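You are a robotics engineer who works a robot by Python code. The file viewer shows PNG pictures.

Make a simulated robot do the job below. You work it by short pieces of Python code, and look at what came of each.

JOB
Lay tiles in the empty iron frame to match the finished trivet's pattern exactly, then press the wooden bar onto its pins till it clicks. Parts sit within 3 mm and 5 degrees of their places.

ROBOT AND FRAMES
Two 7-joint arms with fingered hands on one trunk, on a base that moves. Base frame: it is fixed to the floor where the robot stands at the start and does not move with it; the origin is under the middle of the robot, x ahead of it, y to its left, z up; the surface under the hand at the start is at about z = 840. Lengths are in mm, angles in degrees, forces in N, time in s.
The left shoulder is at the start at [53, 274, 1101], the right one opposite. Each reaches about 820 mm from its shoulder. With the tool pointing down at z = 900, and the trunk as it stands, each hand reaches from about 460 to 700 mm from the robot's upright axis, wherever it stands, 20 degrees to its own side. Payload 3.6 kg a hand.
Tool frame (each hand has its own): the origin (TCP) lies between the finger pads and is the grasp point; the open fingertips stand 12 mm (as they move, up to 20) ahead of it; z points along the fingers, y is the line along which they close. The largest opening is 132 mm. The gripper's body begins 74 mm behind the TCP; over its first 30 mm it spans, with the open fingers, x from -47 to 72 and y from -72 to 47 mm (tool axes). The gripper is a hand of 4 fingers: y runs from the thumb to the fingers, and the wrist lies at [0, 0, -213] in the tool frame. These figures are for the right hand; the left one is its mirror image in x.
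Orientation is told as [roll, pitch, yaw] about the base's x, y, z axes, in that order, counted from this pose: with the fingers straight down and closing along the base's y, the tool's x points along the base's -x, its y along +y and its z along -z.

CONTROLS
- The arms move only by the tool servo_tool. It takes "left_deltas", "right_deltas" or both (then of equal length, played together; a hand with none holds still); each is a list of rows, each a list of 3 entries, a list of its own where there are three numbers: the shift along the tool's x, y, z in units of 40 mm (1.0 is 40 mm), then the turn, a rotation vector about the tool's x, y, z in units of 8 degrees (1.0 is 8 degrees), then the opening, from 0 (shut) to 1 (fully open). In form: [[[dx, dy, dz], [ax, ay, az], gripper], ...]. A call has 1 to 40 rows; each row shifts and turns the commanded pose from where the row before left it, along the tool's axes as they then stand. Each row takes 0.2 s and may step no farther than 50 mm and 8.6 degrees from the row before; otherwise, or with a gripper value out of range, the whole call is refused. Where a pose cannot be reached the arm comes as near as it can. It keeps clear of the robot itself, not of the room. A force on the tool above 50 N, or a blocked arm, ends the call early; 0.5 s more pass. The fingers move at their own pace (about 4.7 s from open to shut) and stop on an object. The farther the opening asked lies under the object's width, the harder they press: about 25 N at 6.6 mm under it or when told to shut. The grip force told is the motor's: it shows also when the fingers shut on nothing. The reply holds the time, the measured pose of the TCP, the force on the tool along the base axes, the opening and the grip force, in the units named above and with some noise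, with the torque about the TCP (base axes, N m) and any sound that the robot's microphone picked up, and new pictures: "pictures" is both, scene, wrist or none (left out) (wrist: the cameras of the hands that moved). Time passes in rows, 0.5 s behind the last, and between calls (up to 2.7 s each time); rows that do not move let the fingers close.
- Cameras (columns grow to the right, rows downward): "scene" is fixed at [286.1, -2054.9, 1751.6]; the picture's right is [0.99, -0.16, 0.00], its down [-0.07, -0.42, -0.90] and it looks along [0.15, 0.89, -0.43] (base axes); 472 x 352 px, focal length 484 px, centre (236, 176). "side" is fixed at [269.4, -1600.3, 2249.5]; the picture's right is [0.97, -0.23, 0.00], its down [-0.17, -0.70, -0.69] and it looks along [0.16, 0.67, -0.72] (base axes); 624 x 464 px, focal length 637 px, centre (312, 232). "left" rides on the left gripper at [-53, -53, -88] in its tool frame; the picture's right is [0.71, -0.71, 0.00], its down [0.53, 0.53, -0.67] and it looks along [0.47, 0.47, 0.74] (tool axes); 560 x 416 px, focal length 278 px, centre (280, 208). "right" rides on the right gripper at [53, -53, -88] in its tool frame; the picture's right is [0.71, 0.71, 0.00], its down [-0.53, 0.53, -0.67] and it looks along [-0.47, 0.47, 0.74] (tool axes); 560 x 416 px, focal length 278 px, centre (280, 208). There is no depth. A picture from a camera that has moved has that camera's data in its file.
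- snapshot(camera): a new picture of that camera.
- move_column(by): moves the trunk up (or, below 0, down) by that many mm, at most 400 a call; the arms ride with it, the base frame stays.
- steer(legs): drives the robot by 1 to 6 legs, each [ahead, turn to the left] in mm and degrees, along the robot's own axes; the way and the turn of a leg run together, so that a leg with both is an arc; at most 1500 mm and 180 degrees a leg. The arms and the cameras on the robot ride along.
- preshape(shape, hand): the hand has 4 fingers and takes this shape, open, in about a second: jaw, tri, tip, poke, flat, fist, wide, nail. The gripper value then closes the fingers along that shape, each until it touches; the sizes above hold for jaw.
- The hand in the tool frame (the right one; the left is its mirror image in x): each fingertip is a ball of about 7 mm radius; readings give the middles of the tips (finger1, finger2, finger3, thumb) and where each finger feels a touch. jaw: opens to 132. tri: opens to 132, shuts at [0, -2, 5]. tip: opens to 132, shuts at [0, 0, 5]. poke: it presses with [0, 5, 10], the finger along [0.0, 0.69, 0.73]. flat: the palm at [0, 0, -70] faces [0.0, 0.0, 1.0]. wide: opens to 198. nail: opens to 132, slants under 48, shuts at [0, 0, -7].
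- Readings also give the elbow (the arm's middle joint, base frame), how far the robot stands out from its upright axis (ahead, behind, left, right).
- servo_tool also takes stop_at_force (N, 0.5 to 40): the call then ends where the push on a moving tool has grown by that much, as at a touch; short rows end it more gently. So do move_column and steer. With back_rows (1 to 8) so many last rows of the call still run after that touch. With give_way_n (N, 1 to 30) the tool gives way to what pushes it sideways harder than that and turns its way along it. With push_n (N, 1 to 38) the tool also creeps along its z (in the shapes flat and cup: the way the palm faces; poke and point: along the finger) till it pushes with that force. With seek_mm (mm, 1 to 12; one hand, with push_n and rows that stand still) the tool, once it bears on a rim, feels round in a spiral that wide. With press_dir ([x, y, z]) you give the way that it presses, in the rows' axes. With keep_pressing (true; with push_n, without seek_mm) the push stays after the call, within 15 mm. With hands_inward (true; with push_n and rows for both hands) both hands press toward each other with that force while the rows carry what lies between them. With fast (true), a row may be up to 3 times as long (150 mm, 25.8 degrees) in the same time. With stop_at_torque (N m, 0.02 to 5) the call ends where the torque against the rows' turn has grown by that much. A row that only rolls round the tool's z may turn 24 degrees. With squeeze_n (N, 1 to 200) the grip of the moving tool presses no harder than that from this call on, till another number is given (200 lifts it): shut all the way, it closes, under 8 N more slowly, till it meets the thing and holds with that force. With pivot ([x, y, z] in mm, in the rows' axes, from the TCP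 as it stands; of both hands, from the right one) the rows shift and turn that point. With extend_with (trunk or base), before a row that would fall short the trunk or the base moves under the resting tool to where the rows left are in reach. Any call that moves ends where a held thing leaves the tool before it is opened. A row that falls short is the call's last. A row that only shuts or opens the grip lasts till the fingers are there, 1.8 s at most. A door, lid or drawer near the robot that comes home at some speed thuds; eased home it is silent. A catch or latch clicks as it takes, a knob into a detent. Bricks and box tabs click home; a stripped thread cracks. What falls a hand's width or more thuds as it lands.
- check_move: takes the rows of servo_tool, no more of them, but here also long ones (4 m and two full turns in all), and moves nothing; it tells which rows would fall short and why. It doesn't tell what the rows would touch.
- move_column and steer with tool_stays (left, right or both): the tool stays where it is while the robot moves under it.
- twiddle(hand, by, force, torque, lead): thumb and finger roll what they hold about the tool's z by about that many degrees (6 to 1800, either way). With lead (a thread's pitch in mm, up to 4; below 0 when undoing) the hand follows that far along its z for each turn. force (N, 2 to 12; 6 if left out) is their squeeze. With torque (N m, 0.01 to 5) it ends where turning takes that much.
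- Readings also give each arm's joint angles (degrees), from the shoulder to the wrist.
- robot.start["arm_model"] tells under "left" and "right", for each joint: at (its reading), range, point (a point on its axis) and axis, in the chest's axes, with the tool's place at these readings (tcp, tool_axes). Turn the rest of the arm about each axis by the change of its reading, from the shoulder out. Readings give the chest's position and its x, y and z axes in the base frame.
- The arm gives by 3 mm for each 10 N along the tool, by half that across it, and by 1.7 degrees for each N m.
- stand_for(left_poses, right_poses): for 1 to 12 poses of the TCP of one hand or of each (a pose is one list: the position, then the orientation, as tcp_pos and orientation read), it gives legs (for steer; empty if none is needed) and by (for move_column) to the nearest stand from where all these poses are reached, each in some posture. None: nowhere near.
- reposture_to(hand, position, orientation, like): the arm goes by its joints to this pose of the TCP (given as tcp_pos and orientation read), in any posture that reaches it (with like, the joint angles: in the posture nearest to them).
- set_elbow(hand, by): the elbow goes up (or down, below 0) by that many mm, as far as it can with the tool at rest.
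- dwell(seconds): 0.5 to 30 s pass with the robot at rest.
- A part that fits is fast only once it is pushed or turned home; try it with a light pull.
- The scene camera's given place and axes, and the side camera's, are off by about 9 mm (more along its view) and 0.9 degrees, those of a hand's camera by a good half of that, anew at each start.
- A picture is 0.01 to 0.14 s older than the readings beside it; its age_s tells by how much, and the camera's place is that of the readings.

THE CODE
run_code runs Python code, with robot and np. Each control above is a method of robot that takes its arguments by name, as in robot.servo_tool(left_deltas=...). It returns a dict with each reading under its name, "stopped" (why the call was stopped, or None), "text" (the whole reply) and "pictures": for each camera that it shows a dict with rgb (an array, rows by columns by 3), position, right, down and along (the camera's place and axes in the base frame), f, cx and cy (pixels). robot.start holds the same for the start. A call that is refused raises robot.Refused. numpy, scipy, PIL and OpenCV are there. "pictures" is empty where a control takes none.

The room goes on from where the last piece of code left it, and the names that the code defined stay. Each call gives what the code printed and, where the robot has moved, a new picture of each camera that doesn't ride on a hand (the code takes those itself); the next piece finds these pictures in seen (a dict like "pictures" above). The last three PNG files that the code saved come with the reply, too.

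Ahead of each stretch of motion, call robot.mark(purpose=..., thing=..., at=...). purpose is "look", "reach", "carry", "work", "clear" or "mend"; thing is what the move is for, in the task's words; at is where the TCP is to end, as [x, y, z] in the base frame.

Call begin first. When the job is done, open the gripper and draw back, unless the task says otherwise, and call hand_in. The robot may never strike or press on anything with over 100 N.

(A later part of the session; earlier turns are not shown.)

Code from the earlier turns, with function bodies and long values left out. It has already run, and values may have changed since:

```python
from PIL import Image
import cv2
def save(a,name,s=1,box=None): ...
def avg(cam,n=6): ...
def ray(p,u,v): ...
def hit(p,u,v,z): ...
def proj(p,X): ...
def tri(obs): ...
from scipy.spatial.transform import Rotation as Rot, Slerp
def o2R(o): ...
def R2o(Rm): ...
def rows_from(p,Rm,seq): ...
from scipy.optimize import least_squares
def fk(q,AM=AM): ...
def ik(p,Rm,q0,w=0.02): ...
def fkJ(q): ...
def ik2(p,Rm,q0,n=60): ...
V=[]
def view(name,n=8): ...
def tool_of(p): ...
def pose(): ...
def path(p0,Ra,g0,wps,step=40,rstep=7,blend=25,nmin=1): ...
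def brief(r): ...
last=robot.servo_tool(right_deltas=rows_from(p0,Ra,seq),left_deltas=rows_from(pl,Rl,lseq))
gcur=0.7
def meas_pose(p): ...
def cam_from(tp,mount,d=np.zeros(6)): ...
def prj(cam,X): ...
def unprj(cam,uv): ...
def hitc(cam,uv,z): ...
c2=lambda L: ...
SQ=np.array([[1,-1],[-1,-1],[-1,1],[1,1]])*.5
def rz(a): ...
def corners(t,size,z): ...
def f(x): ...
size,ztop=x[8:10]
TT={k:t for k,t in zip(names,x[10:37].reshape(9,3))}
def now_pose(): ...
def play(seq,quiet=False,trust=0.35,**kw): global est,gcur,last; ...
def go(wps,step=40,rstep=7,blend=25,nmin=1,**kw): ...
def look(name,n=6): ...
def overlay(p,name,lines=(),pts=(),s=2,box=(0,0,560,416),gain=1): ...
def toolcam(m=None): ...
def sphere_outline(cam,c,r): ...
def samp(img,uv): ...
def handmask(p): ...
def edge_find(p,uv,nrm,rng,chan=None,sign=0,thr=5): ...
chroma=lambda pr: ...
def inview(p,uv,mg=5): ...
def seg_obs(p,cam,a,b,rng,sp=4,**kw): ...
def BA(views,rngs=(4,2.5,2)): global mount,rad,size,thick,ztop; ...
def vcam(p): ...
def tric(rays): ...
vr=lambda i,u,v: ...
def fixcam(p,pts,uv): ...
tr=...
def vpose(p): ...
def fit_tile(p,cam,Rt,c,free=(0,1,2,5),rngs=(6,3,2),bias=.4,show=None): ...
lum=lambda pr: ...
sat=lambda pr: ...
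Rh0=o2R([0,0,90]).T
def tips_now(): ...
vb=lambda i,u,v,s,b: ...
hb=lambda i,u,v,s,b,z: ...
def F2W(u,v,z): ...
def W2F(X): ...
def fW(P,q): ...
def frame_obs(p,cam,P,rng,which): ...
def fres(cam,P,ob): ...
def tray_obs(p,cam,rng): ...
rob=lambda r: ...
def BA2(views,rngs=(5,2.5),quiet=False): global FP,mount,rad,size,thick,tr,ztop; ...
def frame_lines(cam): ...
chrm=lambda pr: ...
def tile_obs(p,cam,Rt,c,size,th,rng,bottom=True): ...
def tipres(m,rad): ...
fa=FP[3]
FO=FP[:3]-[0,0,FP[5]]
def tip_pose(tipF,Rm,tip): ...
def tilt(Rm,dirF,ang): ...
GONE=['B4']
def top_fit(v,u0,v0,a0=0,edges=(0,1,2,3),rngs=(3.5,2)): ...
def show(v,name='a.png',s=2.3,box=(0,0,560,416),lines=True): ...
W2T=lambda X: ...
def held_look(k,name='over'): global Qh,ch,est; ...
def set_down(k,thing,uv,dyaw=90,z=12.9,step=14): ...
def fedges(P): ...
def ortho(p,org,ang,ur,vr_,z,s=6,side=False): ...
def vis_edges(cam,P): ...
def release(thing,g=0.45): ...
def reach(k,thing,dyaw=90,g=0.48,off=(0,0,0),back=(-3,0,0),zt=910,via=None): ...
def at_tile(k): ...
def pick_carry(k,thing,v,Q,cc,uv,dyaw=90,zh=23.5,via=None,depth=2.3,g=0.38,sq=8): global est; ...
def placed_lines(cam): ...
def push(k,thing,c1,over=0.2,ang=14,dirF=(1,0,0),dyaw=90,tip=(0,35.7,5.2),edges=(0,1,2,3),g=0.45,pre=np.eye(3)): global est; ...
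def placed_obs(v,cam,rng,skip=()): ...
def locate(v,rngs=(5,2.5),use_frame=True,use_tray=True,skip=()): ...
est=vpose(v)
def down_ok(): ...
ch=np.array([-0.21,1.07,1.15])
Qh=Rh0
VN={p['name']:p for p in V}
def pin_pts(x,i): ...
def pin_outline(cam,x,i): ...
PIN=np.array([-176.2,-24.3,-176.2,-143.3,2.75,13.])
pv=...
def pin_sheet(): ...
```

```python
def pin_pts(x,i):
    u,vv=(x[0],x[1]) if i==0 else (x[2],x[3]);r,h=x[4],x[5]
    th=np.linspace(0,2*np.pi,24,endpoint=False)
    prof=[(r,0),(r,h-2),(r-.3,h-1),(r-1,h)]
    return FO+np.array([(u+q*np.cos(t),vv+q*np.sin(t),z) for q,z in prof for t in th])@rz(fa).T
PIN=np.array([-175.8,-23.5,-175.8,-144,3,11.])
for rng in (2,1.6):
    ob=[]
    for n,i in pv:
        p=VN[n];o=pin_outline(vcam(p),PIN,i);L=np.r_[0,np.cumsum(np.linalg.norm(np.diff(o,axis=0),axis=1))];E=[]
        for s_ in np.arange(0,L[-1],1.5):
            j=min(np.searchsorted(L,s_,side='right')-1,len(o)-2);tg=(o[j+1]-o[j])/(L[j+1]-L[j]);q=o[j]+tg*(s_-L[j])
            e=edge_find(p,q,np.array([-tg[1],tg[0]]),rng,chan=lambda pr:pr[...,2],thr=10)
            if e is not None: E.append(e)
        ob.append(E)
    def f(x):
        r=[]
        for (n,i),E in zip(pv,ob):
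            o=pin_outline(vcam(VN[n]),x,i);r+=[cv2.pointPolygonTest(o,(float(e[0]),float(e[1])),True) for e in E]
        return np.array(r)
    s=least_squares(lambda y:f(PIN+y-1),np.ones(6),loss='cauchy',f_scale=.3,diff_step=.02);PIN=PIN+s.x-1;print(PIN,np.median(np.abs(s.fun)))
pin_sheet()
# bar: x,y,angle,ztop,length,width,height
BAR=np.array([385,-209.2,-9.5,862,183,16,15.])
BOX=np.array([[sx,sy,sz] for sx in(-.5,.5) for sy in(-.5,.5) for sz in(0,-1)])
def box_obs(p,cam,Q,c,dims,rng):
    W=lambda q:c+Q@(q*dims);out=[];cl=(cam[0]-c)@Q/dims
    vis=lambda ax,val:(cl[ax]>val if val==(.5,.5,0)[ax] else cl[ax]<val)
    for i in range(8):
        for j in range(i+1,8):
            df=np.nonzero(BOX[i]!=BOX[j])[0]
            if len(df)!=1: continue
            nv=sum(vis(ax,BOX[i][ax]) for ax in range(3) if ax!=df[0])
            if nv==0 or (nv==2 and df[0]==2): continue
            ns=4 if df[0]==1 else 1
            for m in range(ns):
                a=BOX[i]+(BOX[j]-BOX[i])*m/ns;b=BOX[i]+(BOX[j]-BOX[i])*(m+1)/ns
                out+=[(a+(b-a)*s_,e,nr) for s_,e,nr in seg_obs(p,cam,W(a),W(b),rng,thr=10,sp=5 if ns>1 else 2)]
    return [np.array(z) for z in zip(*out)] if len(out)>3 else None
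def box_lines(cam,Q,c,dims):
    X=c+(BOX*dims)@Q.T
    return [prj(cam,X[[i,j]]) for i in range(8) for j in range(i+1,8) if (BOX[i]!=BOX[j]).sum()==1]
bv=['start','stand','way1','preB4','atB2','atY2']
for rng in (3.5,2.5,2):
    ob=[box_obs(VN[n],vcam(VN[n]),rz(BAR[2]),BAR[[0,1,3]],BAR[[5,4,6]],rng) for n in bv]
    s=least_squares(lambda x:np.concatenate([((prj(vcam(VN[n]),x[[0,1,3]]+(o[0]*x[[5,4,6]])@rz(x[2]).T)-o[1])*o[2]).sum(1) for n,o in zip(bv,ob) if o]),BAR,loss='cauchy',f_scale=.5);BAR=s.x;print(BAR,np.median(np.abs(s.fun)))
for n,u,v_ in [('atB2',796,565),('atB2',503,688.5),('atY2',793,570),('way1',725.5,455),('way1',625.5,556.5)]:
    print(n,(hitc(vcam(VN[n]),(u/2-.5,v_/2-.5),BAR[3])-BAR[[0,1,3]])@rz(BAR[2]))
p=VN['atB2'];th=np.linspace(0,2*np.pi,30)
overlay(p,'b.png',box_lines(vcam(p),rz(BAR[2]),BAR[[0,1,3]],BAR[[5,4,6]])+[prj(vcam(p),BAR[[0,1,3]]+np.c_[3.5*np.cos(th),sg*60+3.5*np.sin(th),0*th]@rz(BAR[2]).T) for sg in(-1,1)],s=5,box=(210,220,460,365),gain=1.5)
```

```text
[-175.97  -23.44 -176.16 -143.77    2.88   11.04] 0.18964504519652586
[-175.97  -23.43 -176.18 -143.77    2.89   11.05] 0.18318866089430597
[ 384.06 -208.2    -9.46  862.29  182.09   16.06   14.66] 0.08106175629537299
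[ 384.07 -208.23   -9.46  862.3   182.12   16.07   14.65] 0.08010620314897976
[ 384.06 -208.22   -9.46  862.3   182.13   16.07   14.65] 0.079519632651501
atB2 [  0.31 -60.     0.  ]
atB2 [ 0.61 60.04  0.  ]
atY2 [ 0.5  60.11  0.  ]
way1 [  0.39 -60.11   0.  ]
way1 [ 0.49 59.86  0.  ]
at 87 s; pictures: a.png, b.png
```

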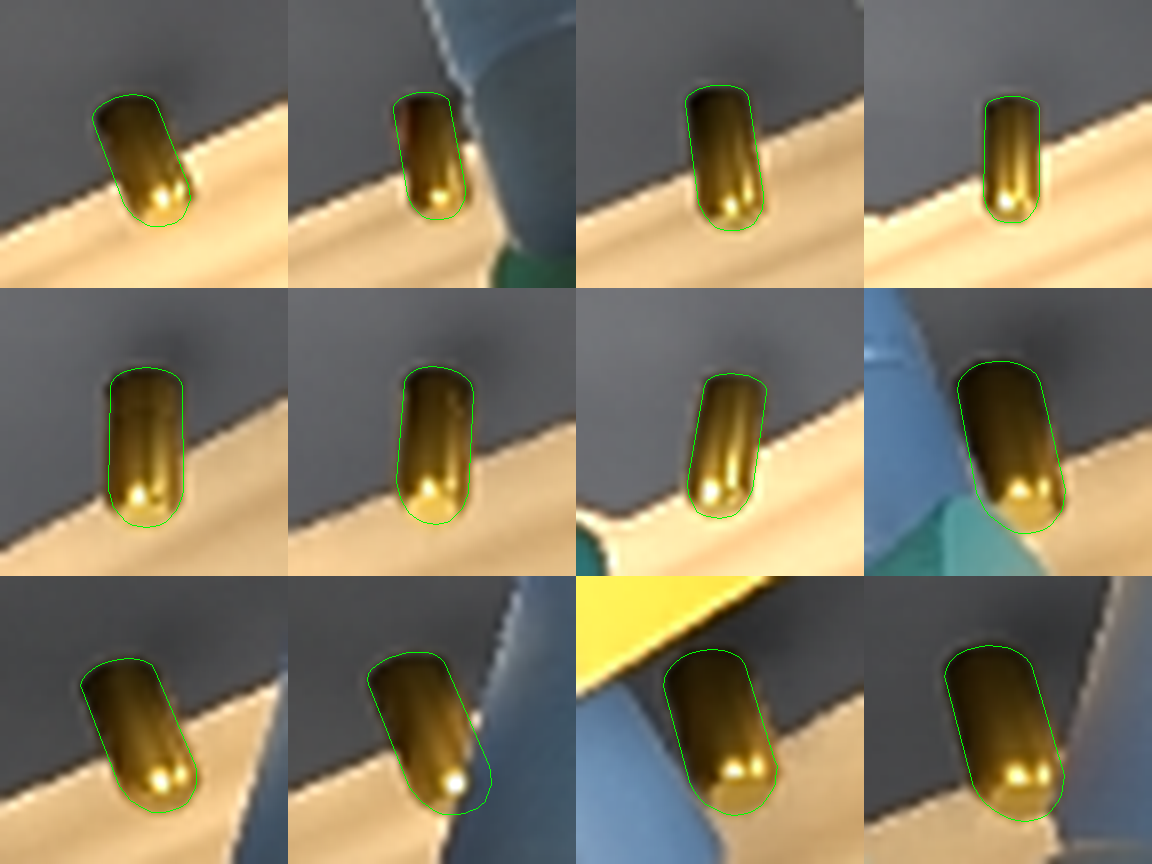

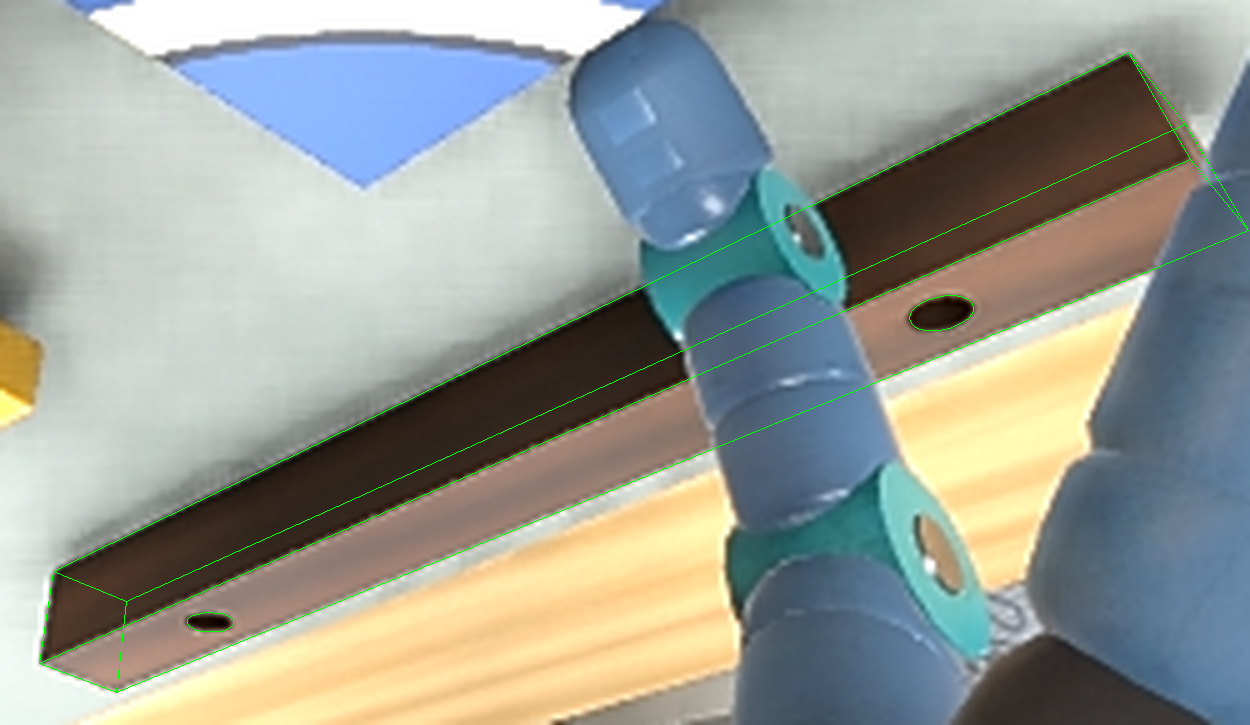

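```python
cam=vcam(VN['overF']);X=hitc(cam,(638/2-.5,623/2-.5),tr[3]);d=unprj(cam,(637/2-.5,608.5/2-.5));print('table',cam[0]+d*np.linalg.norm((X-cam[0])[:2])/np.linalg.norm(d[:2]))
Ry=lambda a:Rot.from_euler('y',a,degrees=True).as_matrix()
def chk(seq,start=None):
    s0=start or est
    t=robot.check_move(right_deltas=rows_from(s0[0],s0[1],seq))['text'].split('\n')[0];return t
def reach(k,thing,rho=0,g=0.48,off=(0,0,0),back=(-3,0,0),zt=910,via=None,dry=False):
    t=TT[k];Rg=o2R([0,0,90+t[2]])@Ry(rho);pg=np.array([t[0],t[1],ztop-2.7])-Rg@[0,0,5]+off
    p1=est[0]+rz(fa)@np.array(back,float);p1[2]=898
    sl=Slerp([0,1],Rot.from_matrix([est[1],Rg]))
    w=[(p1,sl(0.04).as_matrix(),g)]+([(np.r_[via,zt],sl(0.55).as_matrix(),g)] if via is not None else [])+[(np.r_[pg[:2],zt],Rg,g)]
    if dry: return w+[(pg,Rg,g)]
    robot.mark(purpose='reach',thing=thing,at=pg.tolist())
    out=lambda:min(abs(last['right_fingertips'][i][0]) for i in (0,2))>88
    if not out():
        go(w+[(pg+[0,0,20],Rg,g)],step=40,blend=22,quiet=True);w=[]
        print('   tips',last['right_fingertips'],last.get('right_touch'))
        if not out(): raise RuntimeError('idle fingers still in')
    go(w+[(pg+[0,0,1.2],Rg,g)],step=40 if w else 22,blend=22,quiet=True)
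    return at_tile(k)
for k,rho,dy,vv,dr in [('B3',-5.6,0,-46,1),('B1',5.6,180,-121.6,-1)]:
    w=reach(k,'',rho,dry=True);Rp=o2R([0,0,dy+fa])@Ry(rho);Rt=tilt(Rp,(0,dr,0),10)
    w+=[(w[-2][0],w[-2][1],.4),(F2W(-140,vv,55),Rp,.4),(F2W(-140,vv,14),Rp,.4),(F2W(-140,vv,20),Rt,.4),(F2W(-140,vv+20*dr,20),Rt,.4),(F2W(-140,vv+20*dr,55),Rt,.4)]
    print(k,chk(w),[W2F(w[-4][0]+Rp@q).round(1) for q in ([76,0,4],[-76,0,4],[0,35,5],[0,-35,5])])
```

```text
table [ 307.83 -440.04  839.98]
B3 every row is in reach [array([-215.2,  -46. ,    2.6]), array([-64. , -46. ,  17.4]), array([-139.5,  -11. ,    9. ]), array([-139.5,  -81. ,    9. ])]
B1 every row is in reach [array([ -64. , -121.6,   17.4]), array([-215.2, -121.6,    2.6]), array([-139.5, -156.6,    9. ]), array([-139.5,  -86.6,    9. ])]
at 87 s; pictures: scene, side
```

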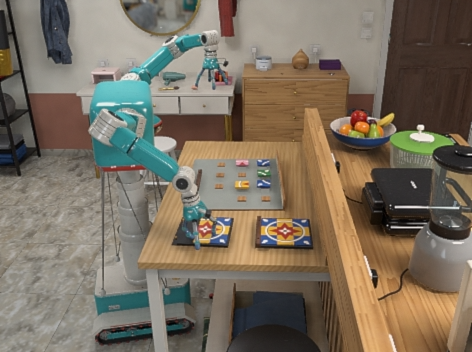

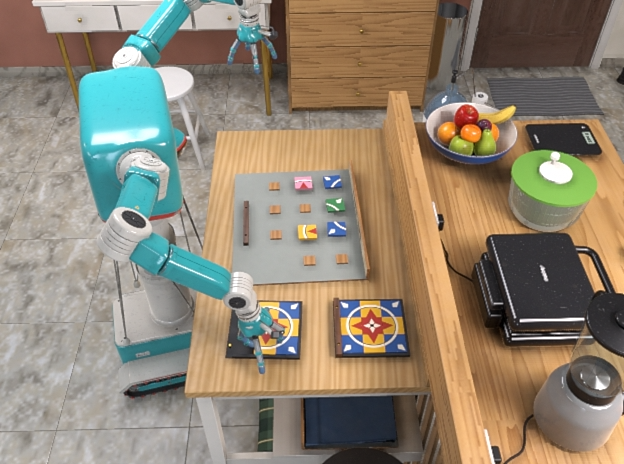

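```python
v,Q,cc=reach('B3','blue corner tile',rho=-5.6,off=(0.5,-.5,0.3))
```

```text
rows 16 off target [ 3.15  0.03 -0.4 ] [-0.18  0.14 -0.3 ] F [-0.5, -0.4, 0.3] gap 63.1 grip 0.0
   tips [[90.3, 0.3, -4.7], [-0.4, 38.0, 5.1], [-95.3, -0.3, -8.1], [0.2, -38.4, 5.1]] None
   locate d [-0.47 -0.21 -0.41  0.04 -0.03  0.1 ] n 175 rms 0.50 {} tiles 0 
   tile [ 647.76 -302.49  863.36] -12.43 was [ 647.73 -302.43  -11.95] 0.26 148 | in tool [-0.16  3.2   2.89] hand [ 0.07 -5.44 77.85]
at 92 s; pictures: scene, side, a.png
```

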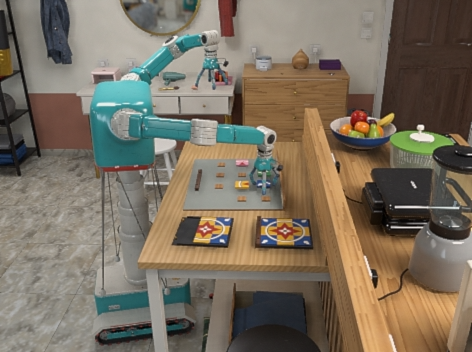

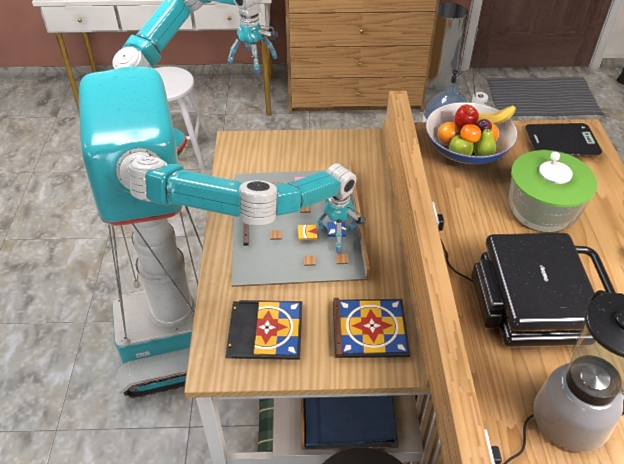

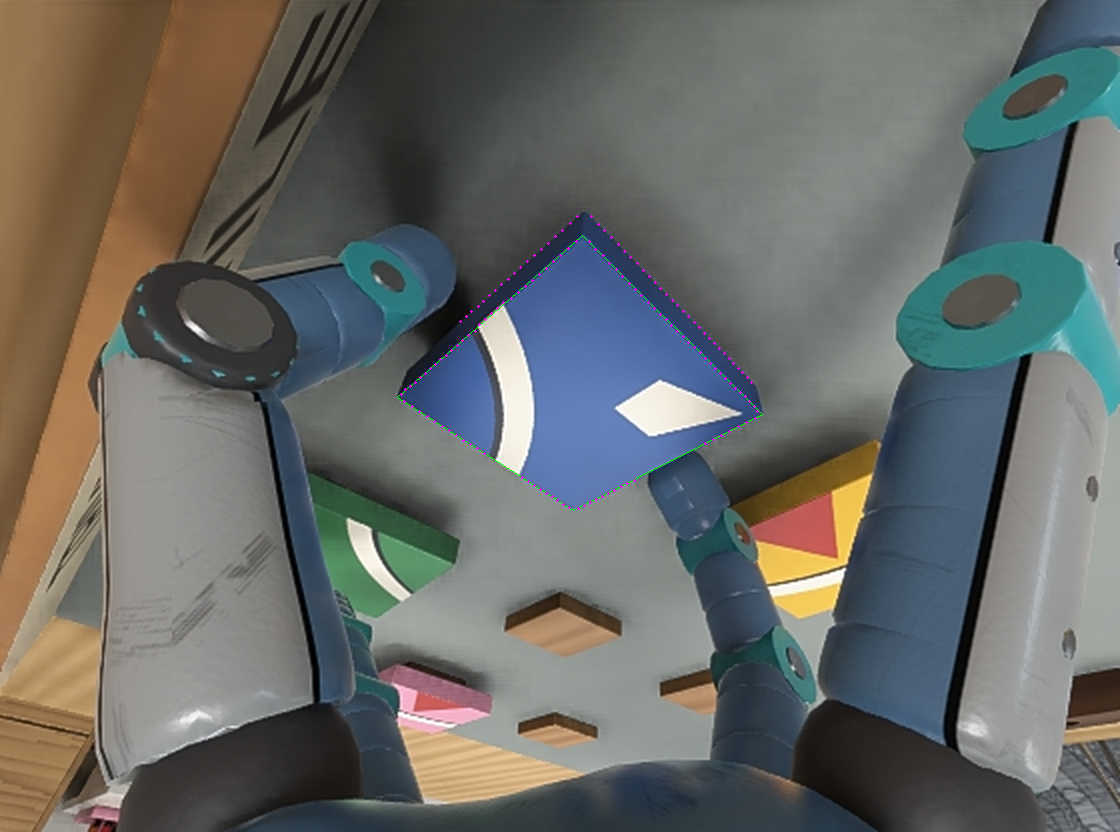

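```python
def held_look(k,name='over',init=None):
    global est,Qh,ch
    print('   tips',last['right_fingertips'],last.get('right_touch'))
    v=look(name+k);v['gone']=list(GONE)
    Q0,c0=init or (Qh,ch)
    Q1,c1,e,n=fit_tile(v,toolcam(),Q0,c0,free=range(6) if init else (0,4,5),bias=0,rngs=(4,2.5,2) if init else (2.5,2))
    print('   in hand',c1,Rot.from_matrix(Q1@Q0.T).as_rotvec(degrees=True),e,n)
    if init: Qh,ch=Q1,c1
    v['mask']=handmask(v)
    X=np.array([np.r_[q*(size+3),z] for q in SQ for z in (0,-10)])@Qh.T+ch
    cv2.fillConvexPoly(v['mask'],cv2.convexHull(prj(toolcam(),X).astype(np.int32)),1)
    of=locate(v,rngs=(7,4,2.5),use_tray=False);a,B=vpose(v);est=(a,B)
    rv=Rot.from_matrix(rz(fa).T@B@Qh).as_euler('zyx',degrees=True)
    print('   tcp F',W2F(a),'tile F',W2F(a+B@ch),'yaw,pitch,roll',rv)
    v['draw']=[(prj(toolcam(),(np.c_[SQ*size,np.zeros(4)]@Qh.T+ch)[[0,1,2,3,0]]),[o[2] for o in of])]+[(l,[]) for l in placed_lines(vcam(v))]
    show(v);return v
def pick_carry(k,thing,v,Q,cc,uv,dyaw=90,rho=0,zh=25,via=None,depth=2.5,g=0.35,sq=10):
    global est
    est=vpose(v);ang=Rot.from_matrix(Q).as_rotvec(degrees=True)[2]
    Rg=o2R([0,0,90+ang])@Ry(rho);pg=cc-[0,0,5-depth]-Rg@[0.3,0.3,5]
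    Rp=o2R([0,0,dyaw+fa])@Ry(rho);tg=F2W(uv[0],uv[1],zh)
    w=[(np.r_[pg[:2],906],Rg,g)]
    if via is not None: w.append((np.r_[via,912],Slerp([0,1],Rot.from_matrix([Rg,Rp]))(0.42).as_matrix(),g))
    seq=[(pg,Rg,gcur),(pg,Rg,g)]+path(pg,Rg,g,w+[(np.r_[tg[:2],900],Rp,g),(tg,Rp,g)],step=40,blend=20)
    ck=chk(seq)
    if 'every row' not in ck: raise RuntimeError(ck)
    robot.mark(purpose='carry',thing=thing,at=F2W(uv[0],uv[1],13.5).tolist())
    GONE.append(k)
    play(seq,squeeze_n=sq,quiet=True)
    return held_look(k,init=(Rg.T@Q,Rg.T@(cc-pg)))
v=pick_carry('B3','blue corner tile',v,Q,cc,(-140.5,-46.5),dyaw=0,rho=-5.6,zh=27,via=(500,-430))
```

```text
rows 19 off target [-0.76 -1.02 -0.79] [ 0.09 -0.07  0.09] F [-0.7, 0.4, 0.5] gap 50.8 grip 9.9
   tips [[80.0, -0.2, 2.1], [0.3, 32.2, 4.7], [-80.1, 0.3, 2.9], [0.3, -31.1, 4.8]] [None, [0.5, 26.7, 4.7], None, [0.2, -26.7, 5.4]]
   in hand [0.27 0.52 2.37] [0.2  0.44 0.2 ] 0.09 120
   locate d [-0.45  0.68  0.12  0.03 -0.02  0.01] n 65 rms 0.28 {'lf': (1, -0.98), 'lo': (31, 0.04), 'li': (1, 0.04)} tiles 26 -0.13
   tcp F [-141.59  -47.13   26.33] tile F [-141.62  -46.61   23.95] yaw,pitch,roll [-90.12   0.38  -0.04]
at 96 s; pictures: scene, side, a.png
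```

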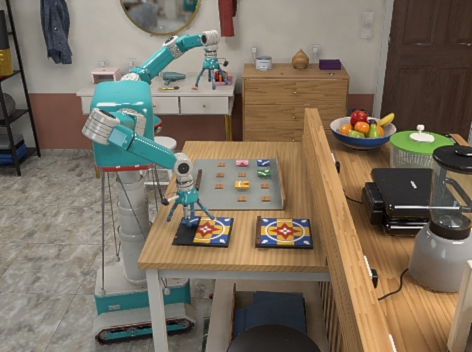

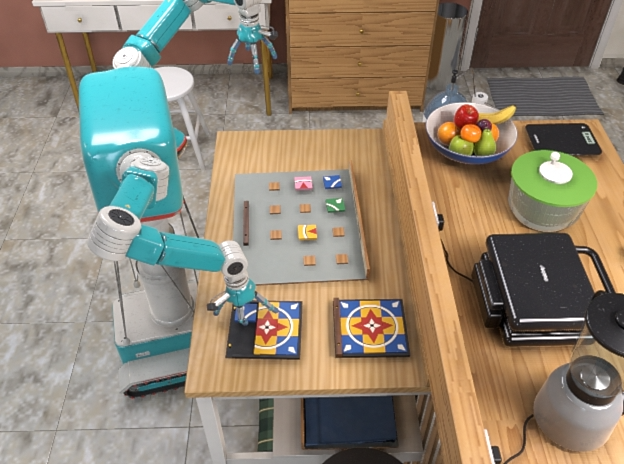

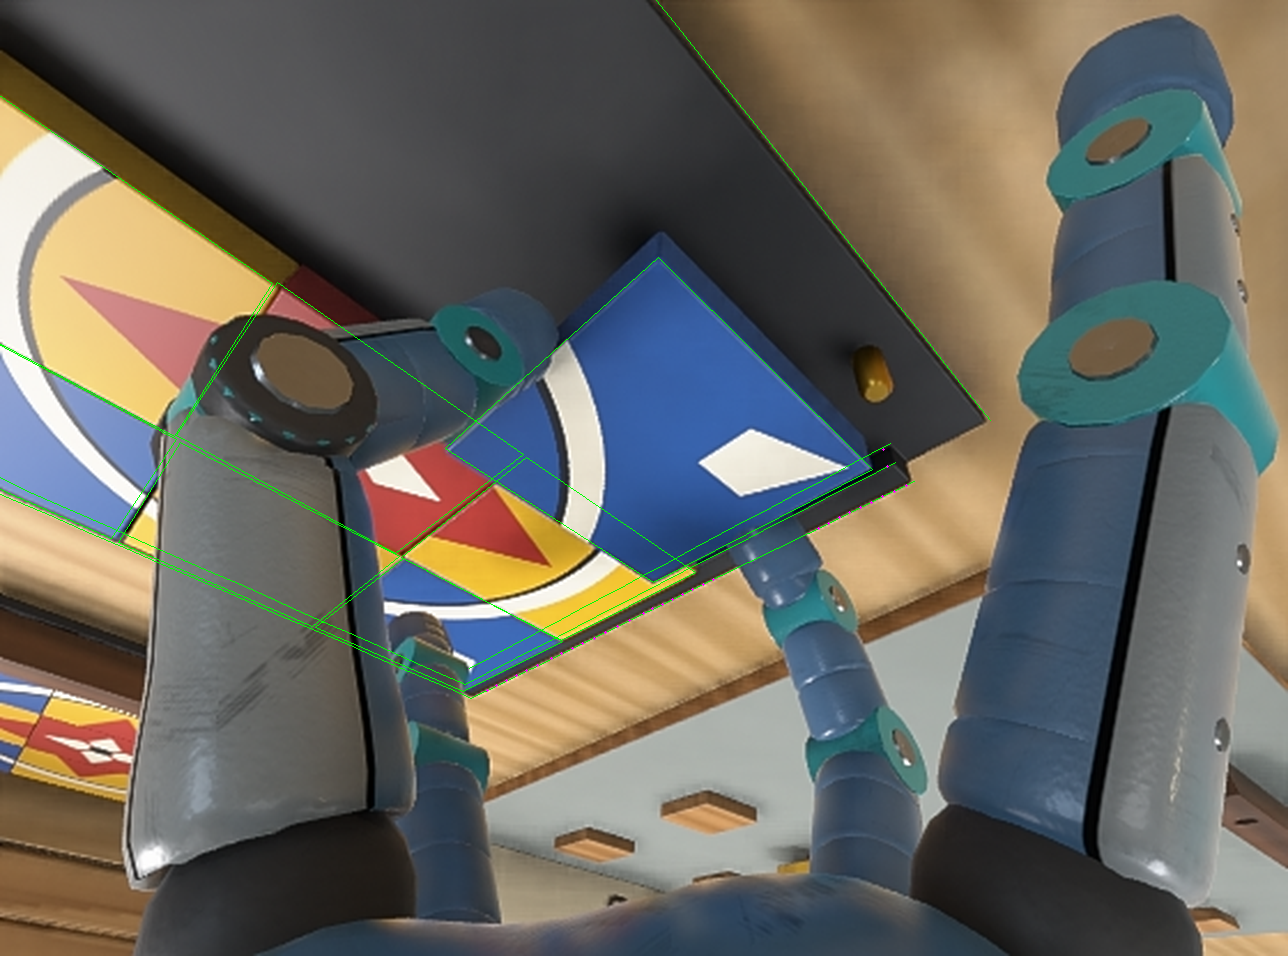

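```python
def set_down(k,thing,uv,dyaw=90,rho=0,z=13.2,step=10):
    Rp=o2R([0,0,dyaw+fa])@Ry(rho)
    yaw=Rot.from_matrix(rz(fa).T@Rp@Qh).as_euler('zyx',degrees=True)[0];yaw=(yaw+45)%90-45
    Rp=rz(-yaw)@Rp
    pp=F2W(uv[0],uv[1],0)-Rp@ch;pp[2]=FO[2]+z
    robot.mark(purpose='carry',thing=thing,at=pp.tolist())
    w=[(pp,Rp,gcur)]
    if np.linalg.norm((pp-est[0])[:2])>1.5 and est[0][2]-pp[2]>13: w=[(pp+[0,0,10],Rp,gcur)]+w
    go(w,step=step,blend=4,stop_at_force=4,quiet=True)
    return held_look(k,'down')
v=set_down('B3','blue corner tile',(-140.5,-46.5),dyaw=0,rho=-5.6,z=13.4)
if down_ok(): v=push('B3','blue corner tile',(-138.0,-27.9),over=0.0,ang=10,dirF=(0,1,0),dyaw=0,tip=(0,-35.7,5.2),pre=tilt(np.eye(3),(1,0,0),5.6))
```

```text
rows 4 off target [-0.01  0.27  0.14] [-0.   -0.02 -0.01] F [-0.6, 0.5, -0.5] gap 50.8 grip 9.6
   tips [[80.0, -0.2, 2.1], [0.3, 32.2, 4.7], [-80.1, 0.3, 2.9], [0.3, -31.1, 4.8]] [None, [-0.6, 28.0, 5.0], None, [0.0, -27.2, 5.9]]
   in hand [0.22 0.52 2.37] [-0.   -0.39  0.  ] 0.11 120
   locate d [-0.26  0.32  0.16  0.02 -0.03  0.01] n 76 rms 0.31 {'lf': (11, -0.69), 'lo': (29, 0.07), 'li': (10, 0.1)} tiles 20 -0.09
   tcp F [-140.87  -46.52   13.71] tile F [-140.91  -46.     11.32] yaw,pitch,roll [-90.     0.39  -0.15]
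   rows 10 off target [-1.44  0.15 -0.85] [-0.01  0.25 -0.09] F [-0.3, -0.5, 0.7] gap 59.3 grip 0.0
   tips [[93.1, -0.1, -6.9], [0.6, 34.8, 5.1], [-94.3, -0.2, -6.2], [0.2, -35.4, 4.5]] None [78.8, 128.1, -112.4, 121.9, -75.4, 47.3, 104.5]
   locate d [ 0.24 -0.    0.46 -0.01 -0.01  0.02] n 55 rms 0.18 {'lo': (37, 0.01)} tiles 12 0.17
   placed B3 [-139.07  -27.93   -1.16] {0: (8, 0.02), 1: (28, 0.06), 2: (24, 0.03), 3: (21, 0.77)} finger [-143.68  -61.12    8.76]
at 101 s; pictures: scene, side, a.png
```

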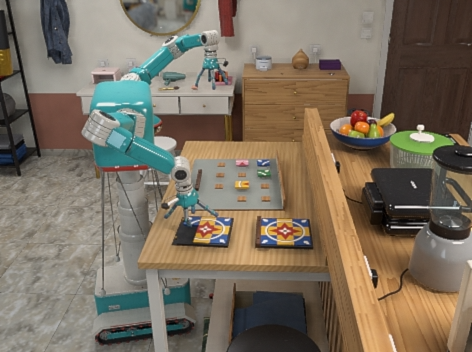

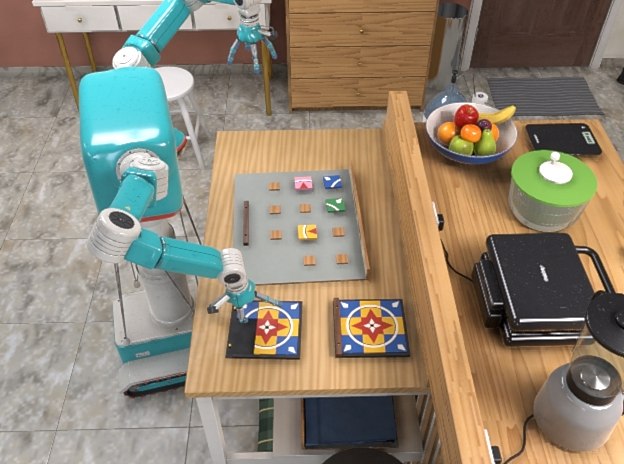

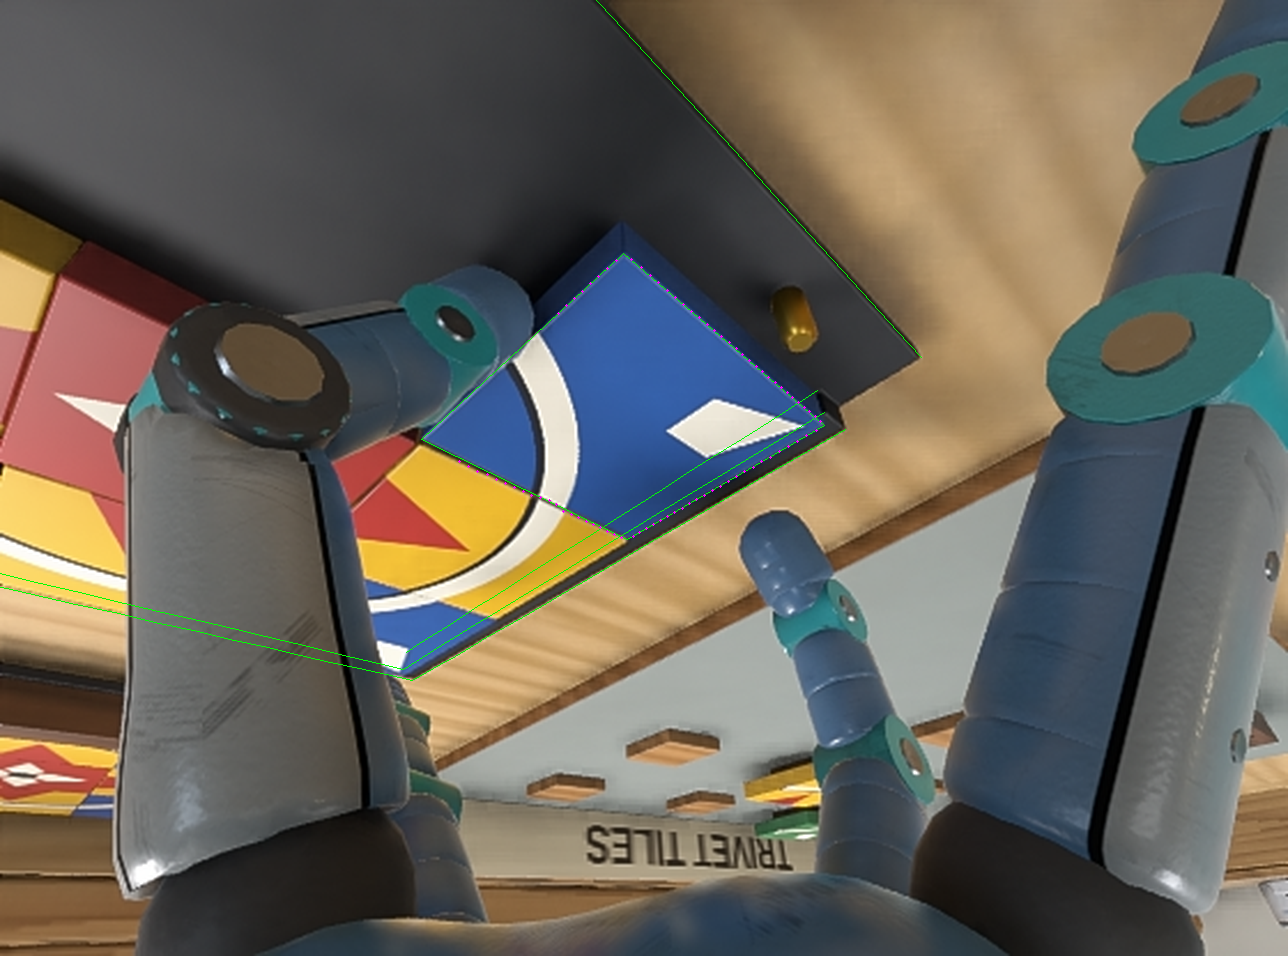

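```python
w=reach('B1','blue corner tile',rho=5.6,back=(0,-3,0),via=(520,-380),dry=True)
pg,Rg,g=w[-1]
seq=path(est[0],est[1],gcur,w[:-1]+[(pg+[0,0,19],Rg,g)],step=40,blend=22);print(chk(seq+[w[-1]]))
robot.mark(purpose='reach',thing='blue corner tile',at=pg.tolist())
play(seq,quiet=True)
v,Q,cc=at_tile('B1')
```

```text
every row is in reach
   rows 20 off target [ 3.56 -0.39  0.36] [ 0.1  -0.21 -0.1 ] F [-1.0, 0.2, 0.2] gap 62.8 grip 0.2
   tips [[93.4, -0.3, -6.5], [0.6, 38.3, 4.4], [-92.3, -0.1, -6.0], [0.0, -38.0, 5.1]] None
   locate d [-0.31 -0.17  0.21  0.    0.02 -0.02] n 143 rms 0.38 {} tiles 0 
   tile [688.25 -91.47 863.2 ] -6.47 was [688.28 -91.5   -6.62] 0.14 139 | in tool [-1.8   3.4  21.81] hand [-0.19  5.48 83.24]
at 105 s; pictures: scene, side, a.png
```

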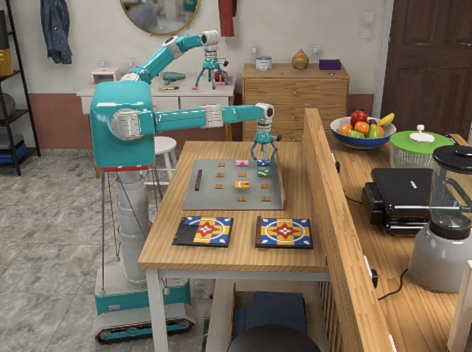

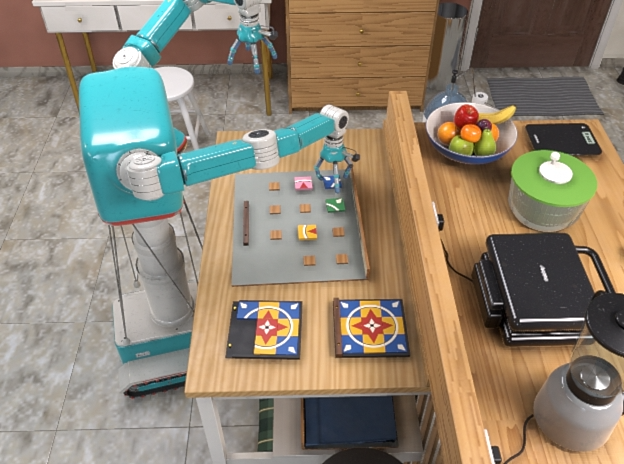

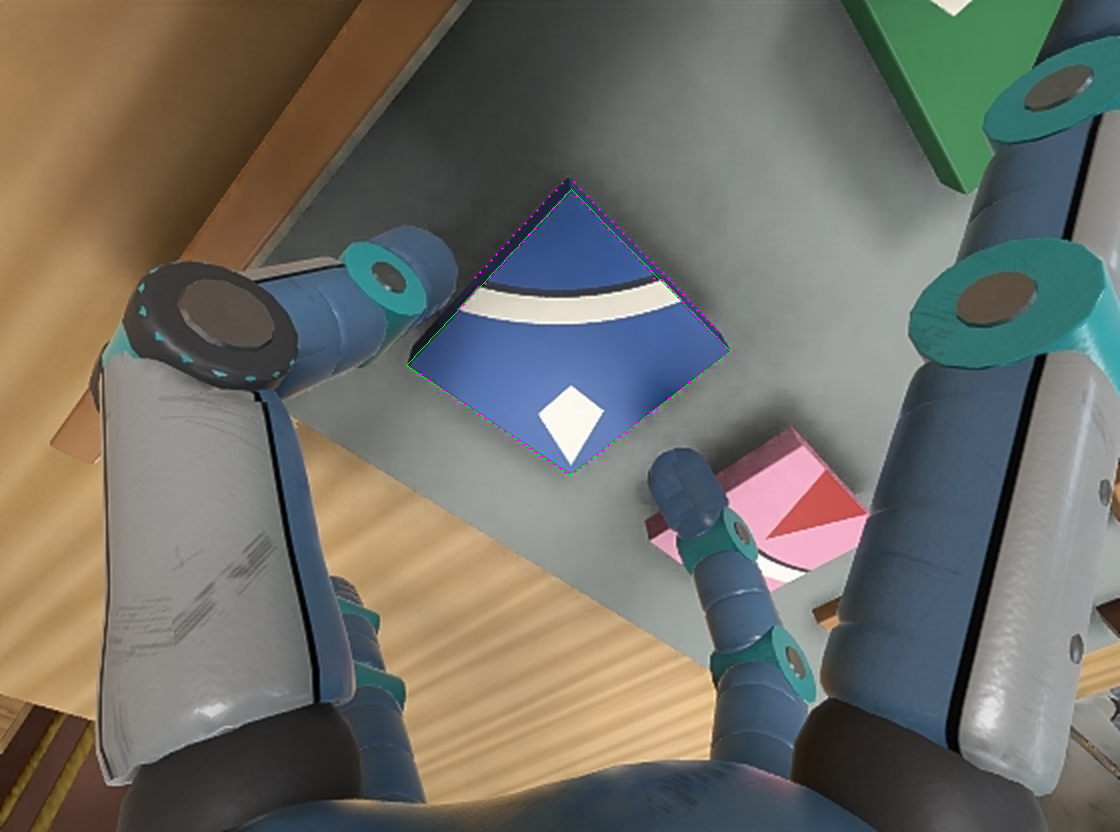

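```python
est=vpose(v);Rg=o2R([0,0,90-6.47])@Ry(5.6);pg=cc-[0,0,2.3]-Rg@[0.3,0.0,5]
go([(pg+[0,0,10],Rg,gcur),(pg,Rg,gcur)],step=16,blend=5,quiet=True)
v,Q,cc=at_tile('B1')
```

```text
rows 4 off target [ 0.36 -0.29 -0.61] [ 0.03 -0.07  0.28] F [0.4, -0.1, 0.7] gap 62.8 grip 0.0
   tips [[93.4, -0.3, -6.5], [0.6, 38.3, 4.4], [-92.3, -0.1, -6.0], [0.0, -38.0, 5.1]] None
   locate d [-0.58  0.69  0.29  0.01  0.02 -0.04] n 160 rms 0.49 {} tiles 0 
   tile [688.26 -91.51 863.25] -6.48 was [688.28 -91.5   -6.62] 0.17 153 | in tool [ 0.97 -0.27  2.39] hand [-0.04  5.56 83.77]
at 106 s; pictures: scene, side, a.png
```

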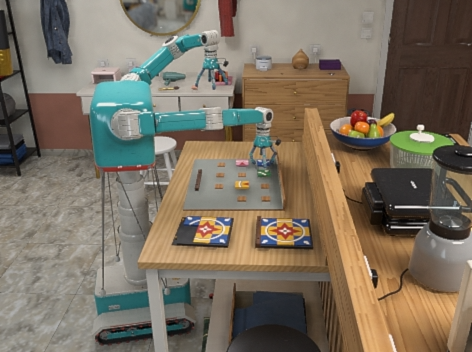

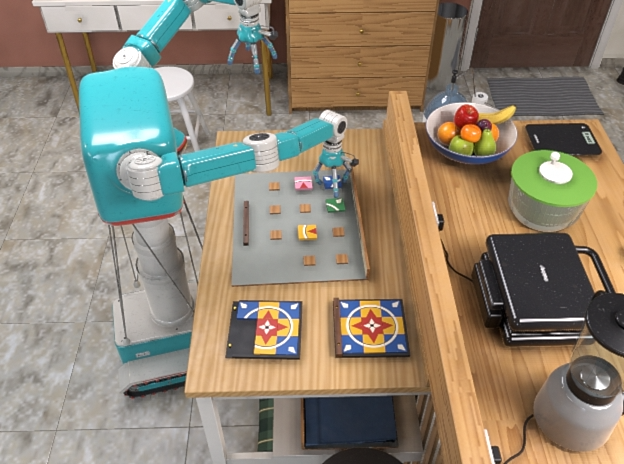

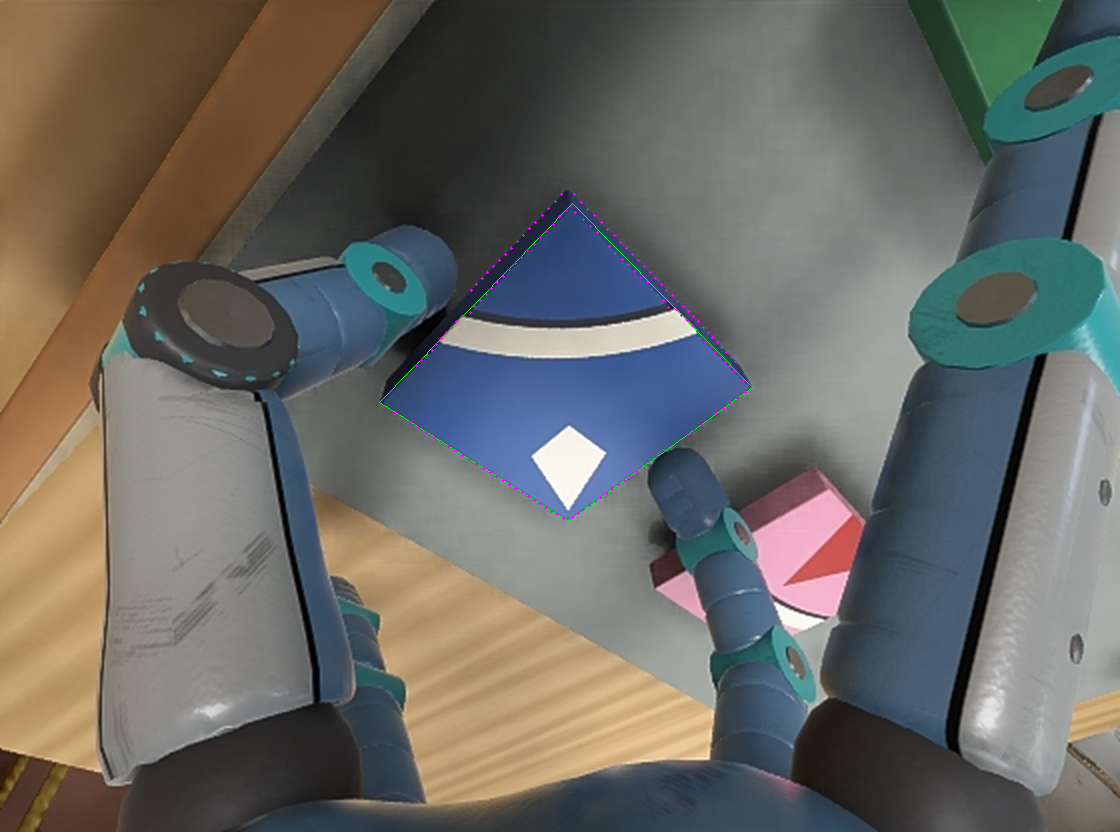

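```python
v=pick_carry('B1','blue corner tile',v,Q,cc,(-140.0,-120.5),dyaw=180,rho=5.6,zh=28,via=(520,-350))
```

```text
rows 23 off target [-1.42  1.85  1.7 ] [-0.09  0.17 -0.44] F [0.1, 0.6, 0.1] gap 50.7 grip 9.6
   tips [[81.2, -0.7, 2.0], [-0.5, 32.0, 5.2], [-75.9, 0.1, 3.8], [0.0, -30.6, 5.7]] [None, [-0.6, 28.1, 4.9], None, [-0.3, -27.3, 5.0]]
   in hand [1.53 0.48 2.16] [ 0.45  0.25 -0.61] 0.26 116
   locate d [ 0.02 -0.51  0.9  -0.04  0.   -0.02] n 114 rms 0.33 {'ri': (1, -0.12), 'fr': (11, 0.13), 'ro': (13, -0.18)} tiles 83 0.16
   tcp F [-141.68 -119.54   30.6 ] tile F [-139.96 -120.04   28.6 ] yaw,pitch,roll [90.2  -0.11  0.21]
at 113 s; pictures: scene, side, a.png
```

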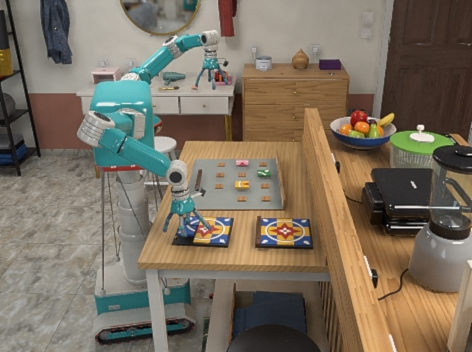

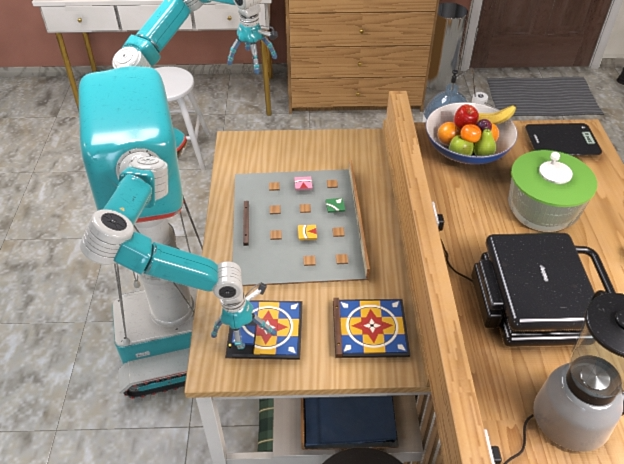

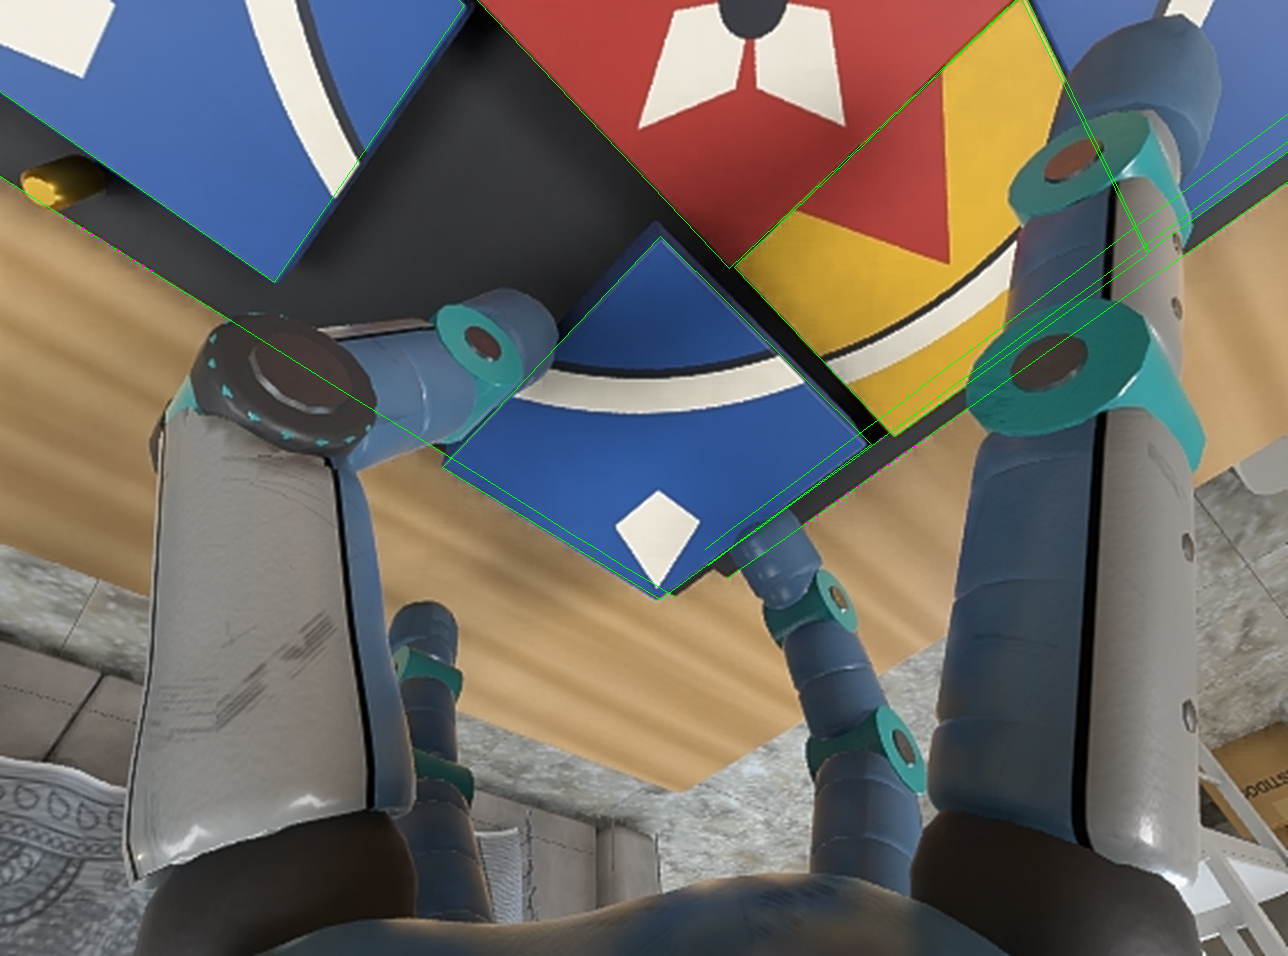

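```python
v=set_down('B1','blue corner tile',(-140.4,-121),dyaw=180,rho=5.6,z=13.6)
if down_ok(): v=push('B1','blue corner tile',(-138.2,-139.8),over=0.0,ang=10,dirF=(0,-1,0),dyaw=180,tip=(0,-35.7,5.2),pre=tilt(np.eye(3),(1,0,0),5.6))
```

```text
rows 4 off target [-0.3   0.11 -0.18] [-0.13  0.17  0.22] F [0.1, -0.1, 1.0] gap 50.7 grip 9.8
   tips [[81.2, -0.7, 2.0], [-0.5, 32.0, 5.2], [-75.9, 0.1, 3.8], [0.0, -30.6, 5.7]] [None, [-0.2, 27.4, 4.9], None, [0.5, -26.6, 4.9]]
   in hand [1.22 0.48 2.16] [ 0.   -0.81  0.43] 0.21 121
   locate d [ 0.05 -0.62  0.33 -0.04  0.02 -0.03] n 100 rms 0.30 {'ri': (11, -0.06), 'fr': (31, 0.07), 'ro': (8, 0.0)} tiles 44 0.47
   tcp F [-142.24 -121.06   13.75] tile F [-140.52 -121.56   11.75] yaw,pitch,roll [90.2  -0.1   0.18]
   rows 10 off target [ 0.38  0.63 -0.63] [ 0.16 -0.28 -0.04] F [0.5, 0.2, -0.6] gap 60.5 grip 0.1
   tips [[93.2, 0.3, -5.8], [-0.1, 37.0, 4.7], [-96.0, -0.8, -8.7], [-0.2, -37.3, 4.2]] [None, None, None, [-0.1, -30.8, 5.8]] [77.6, 128.9, -113.7, 114.7, -94.3, 51.0, -71.9]
   locate d [ 0.28  0.11  0.69 -0.04 -0.03 -0.01] n 101 rms 0.25 {'fr': (20, -0.11), 'ro': (38, -0.07)} tiles 37 -0.18
   placed B1 [-139.1  -139.7    -0.42] {0: (26, 0.17), 1: (23, 1.06), 2: (15, 1.73), 3: (28, 0.1)} finger [-141.15 -105.83    9.28]
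at 117 s; pictures: scene, side, a.png
```

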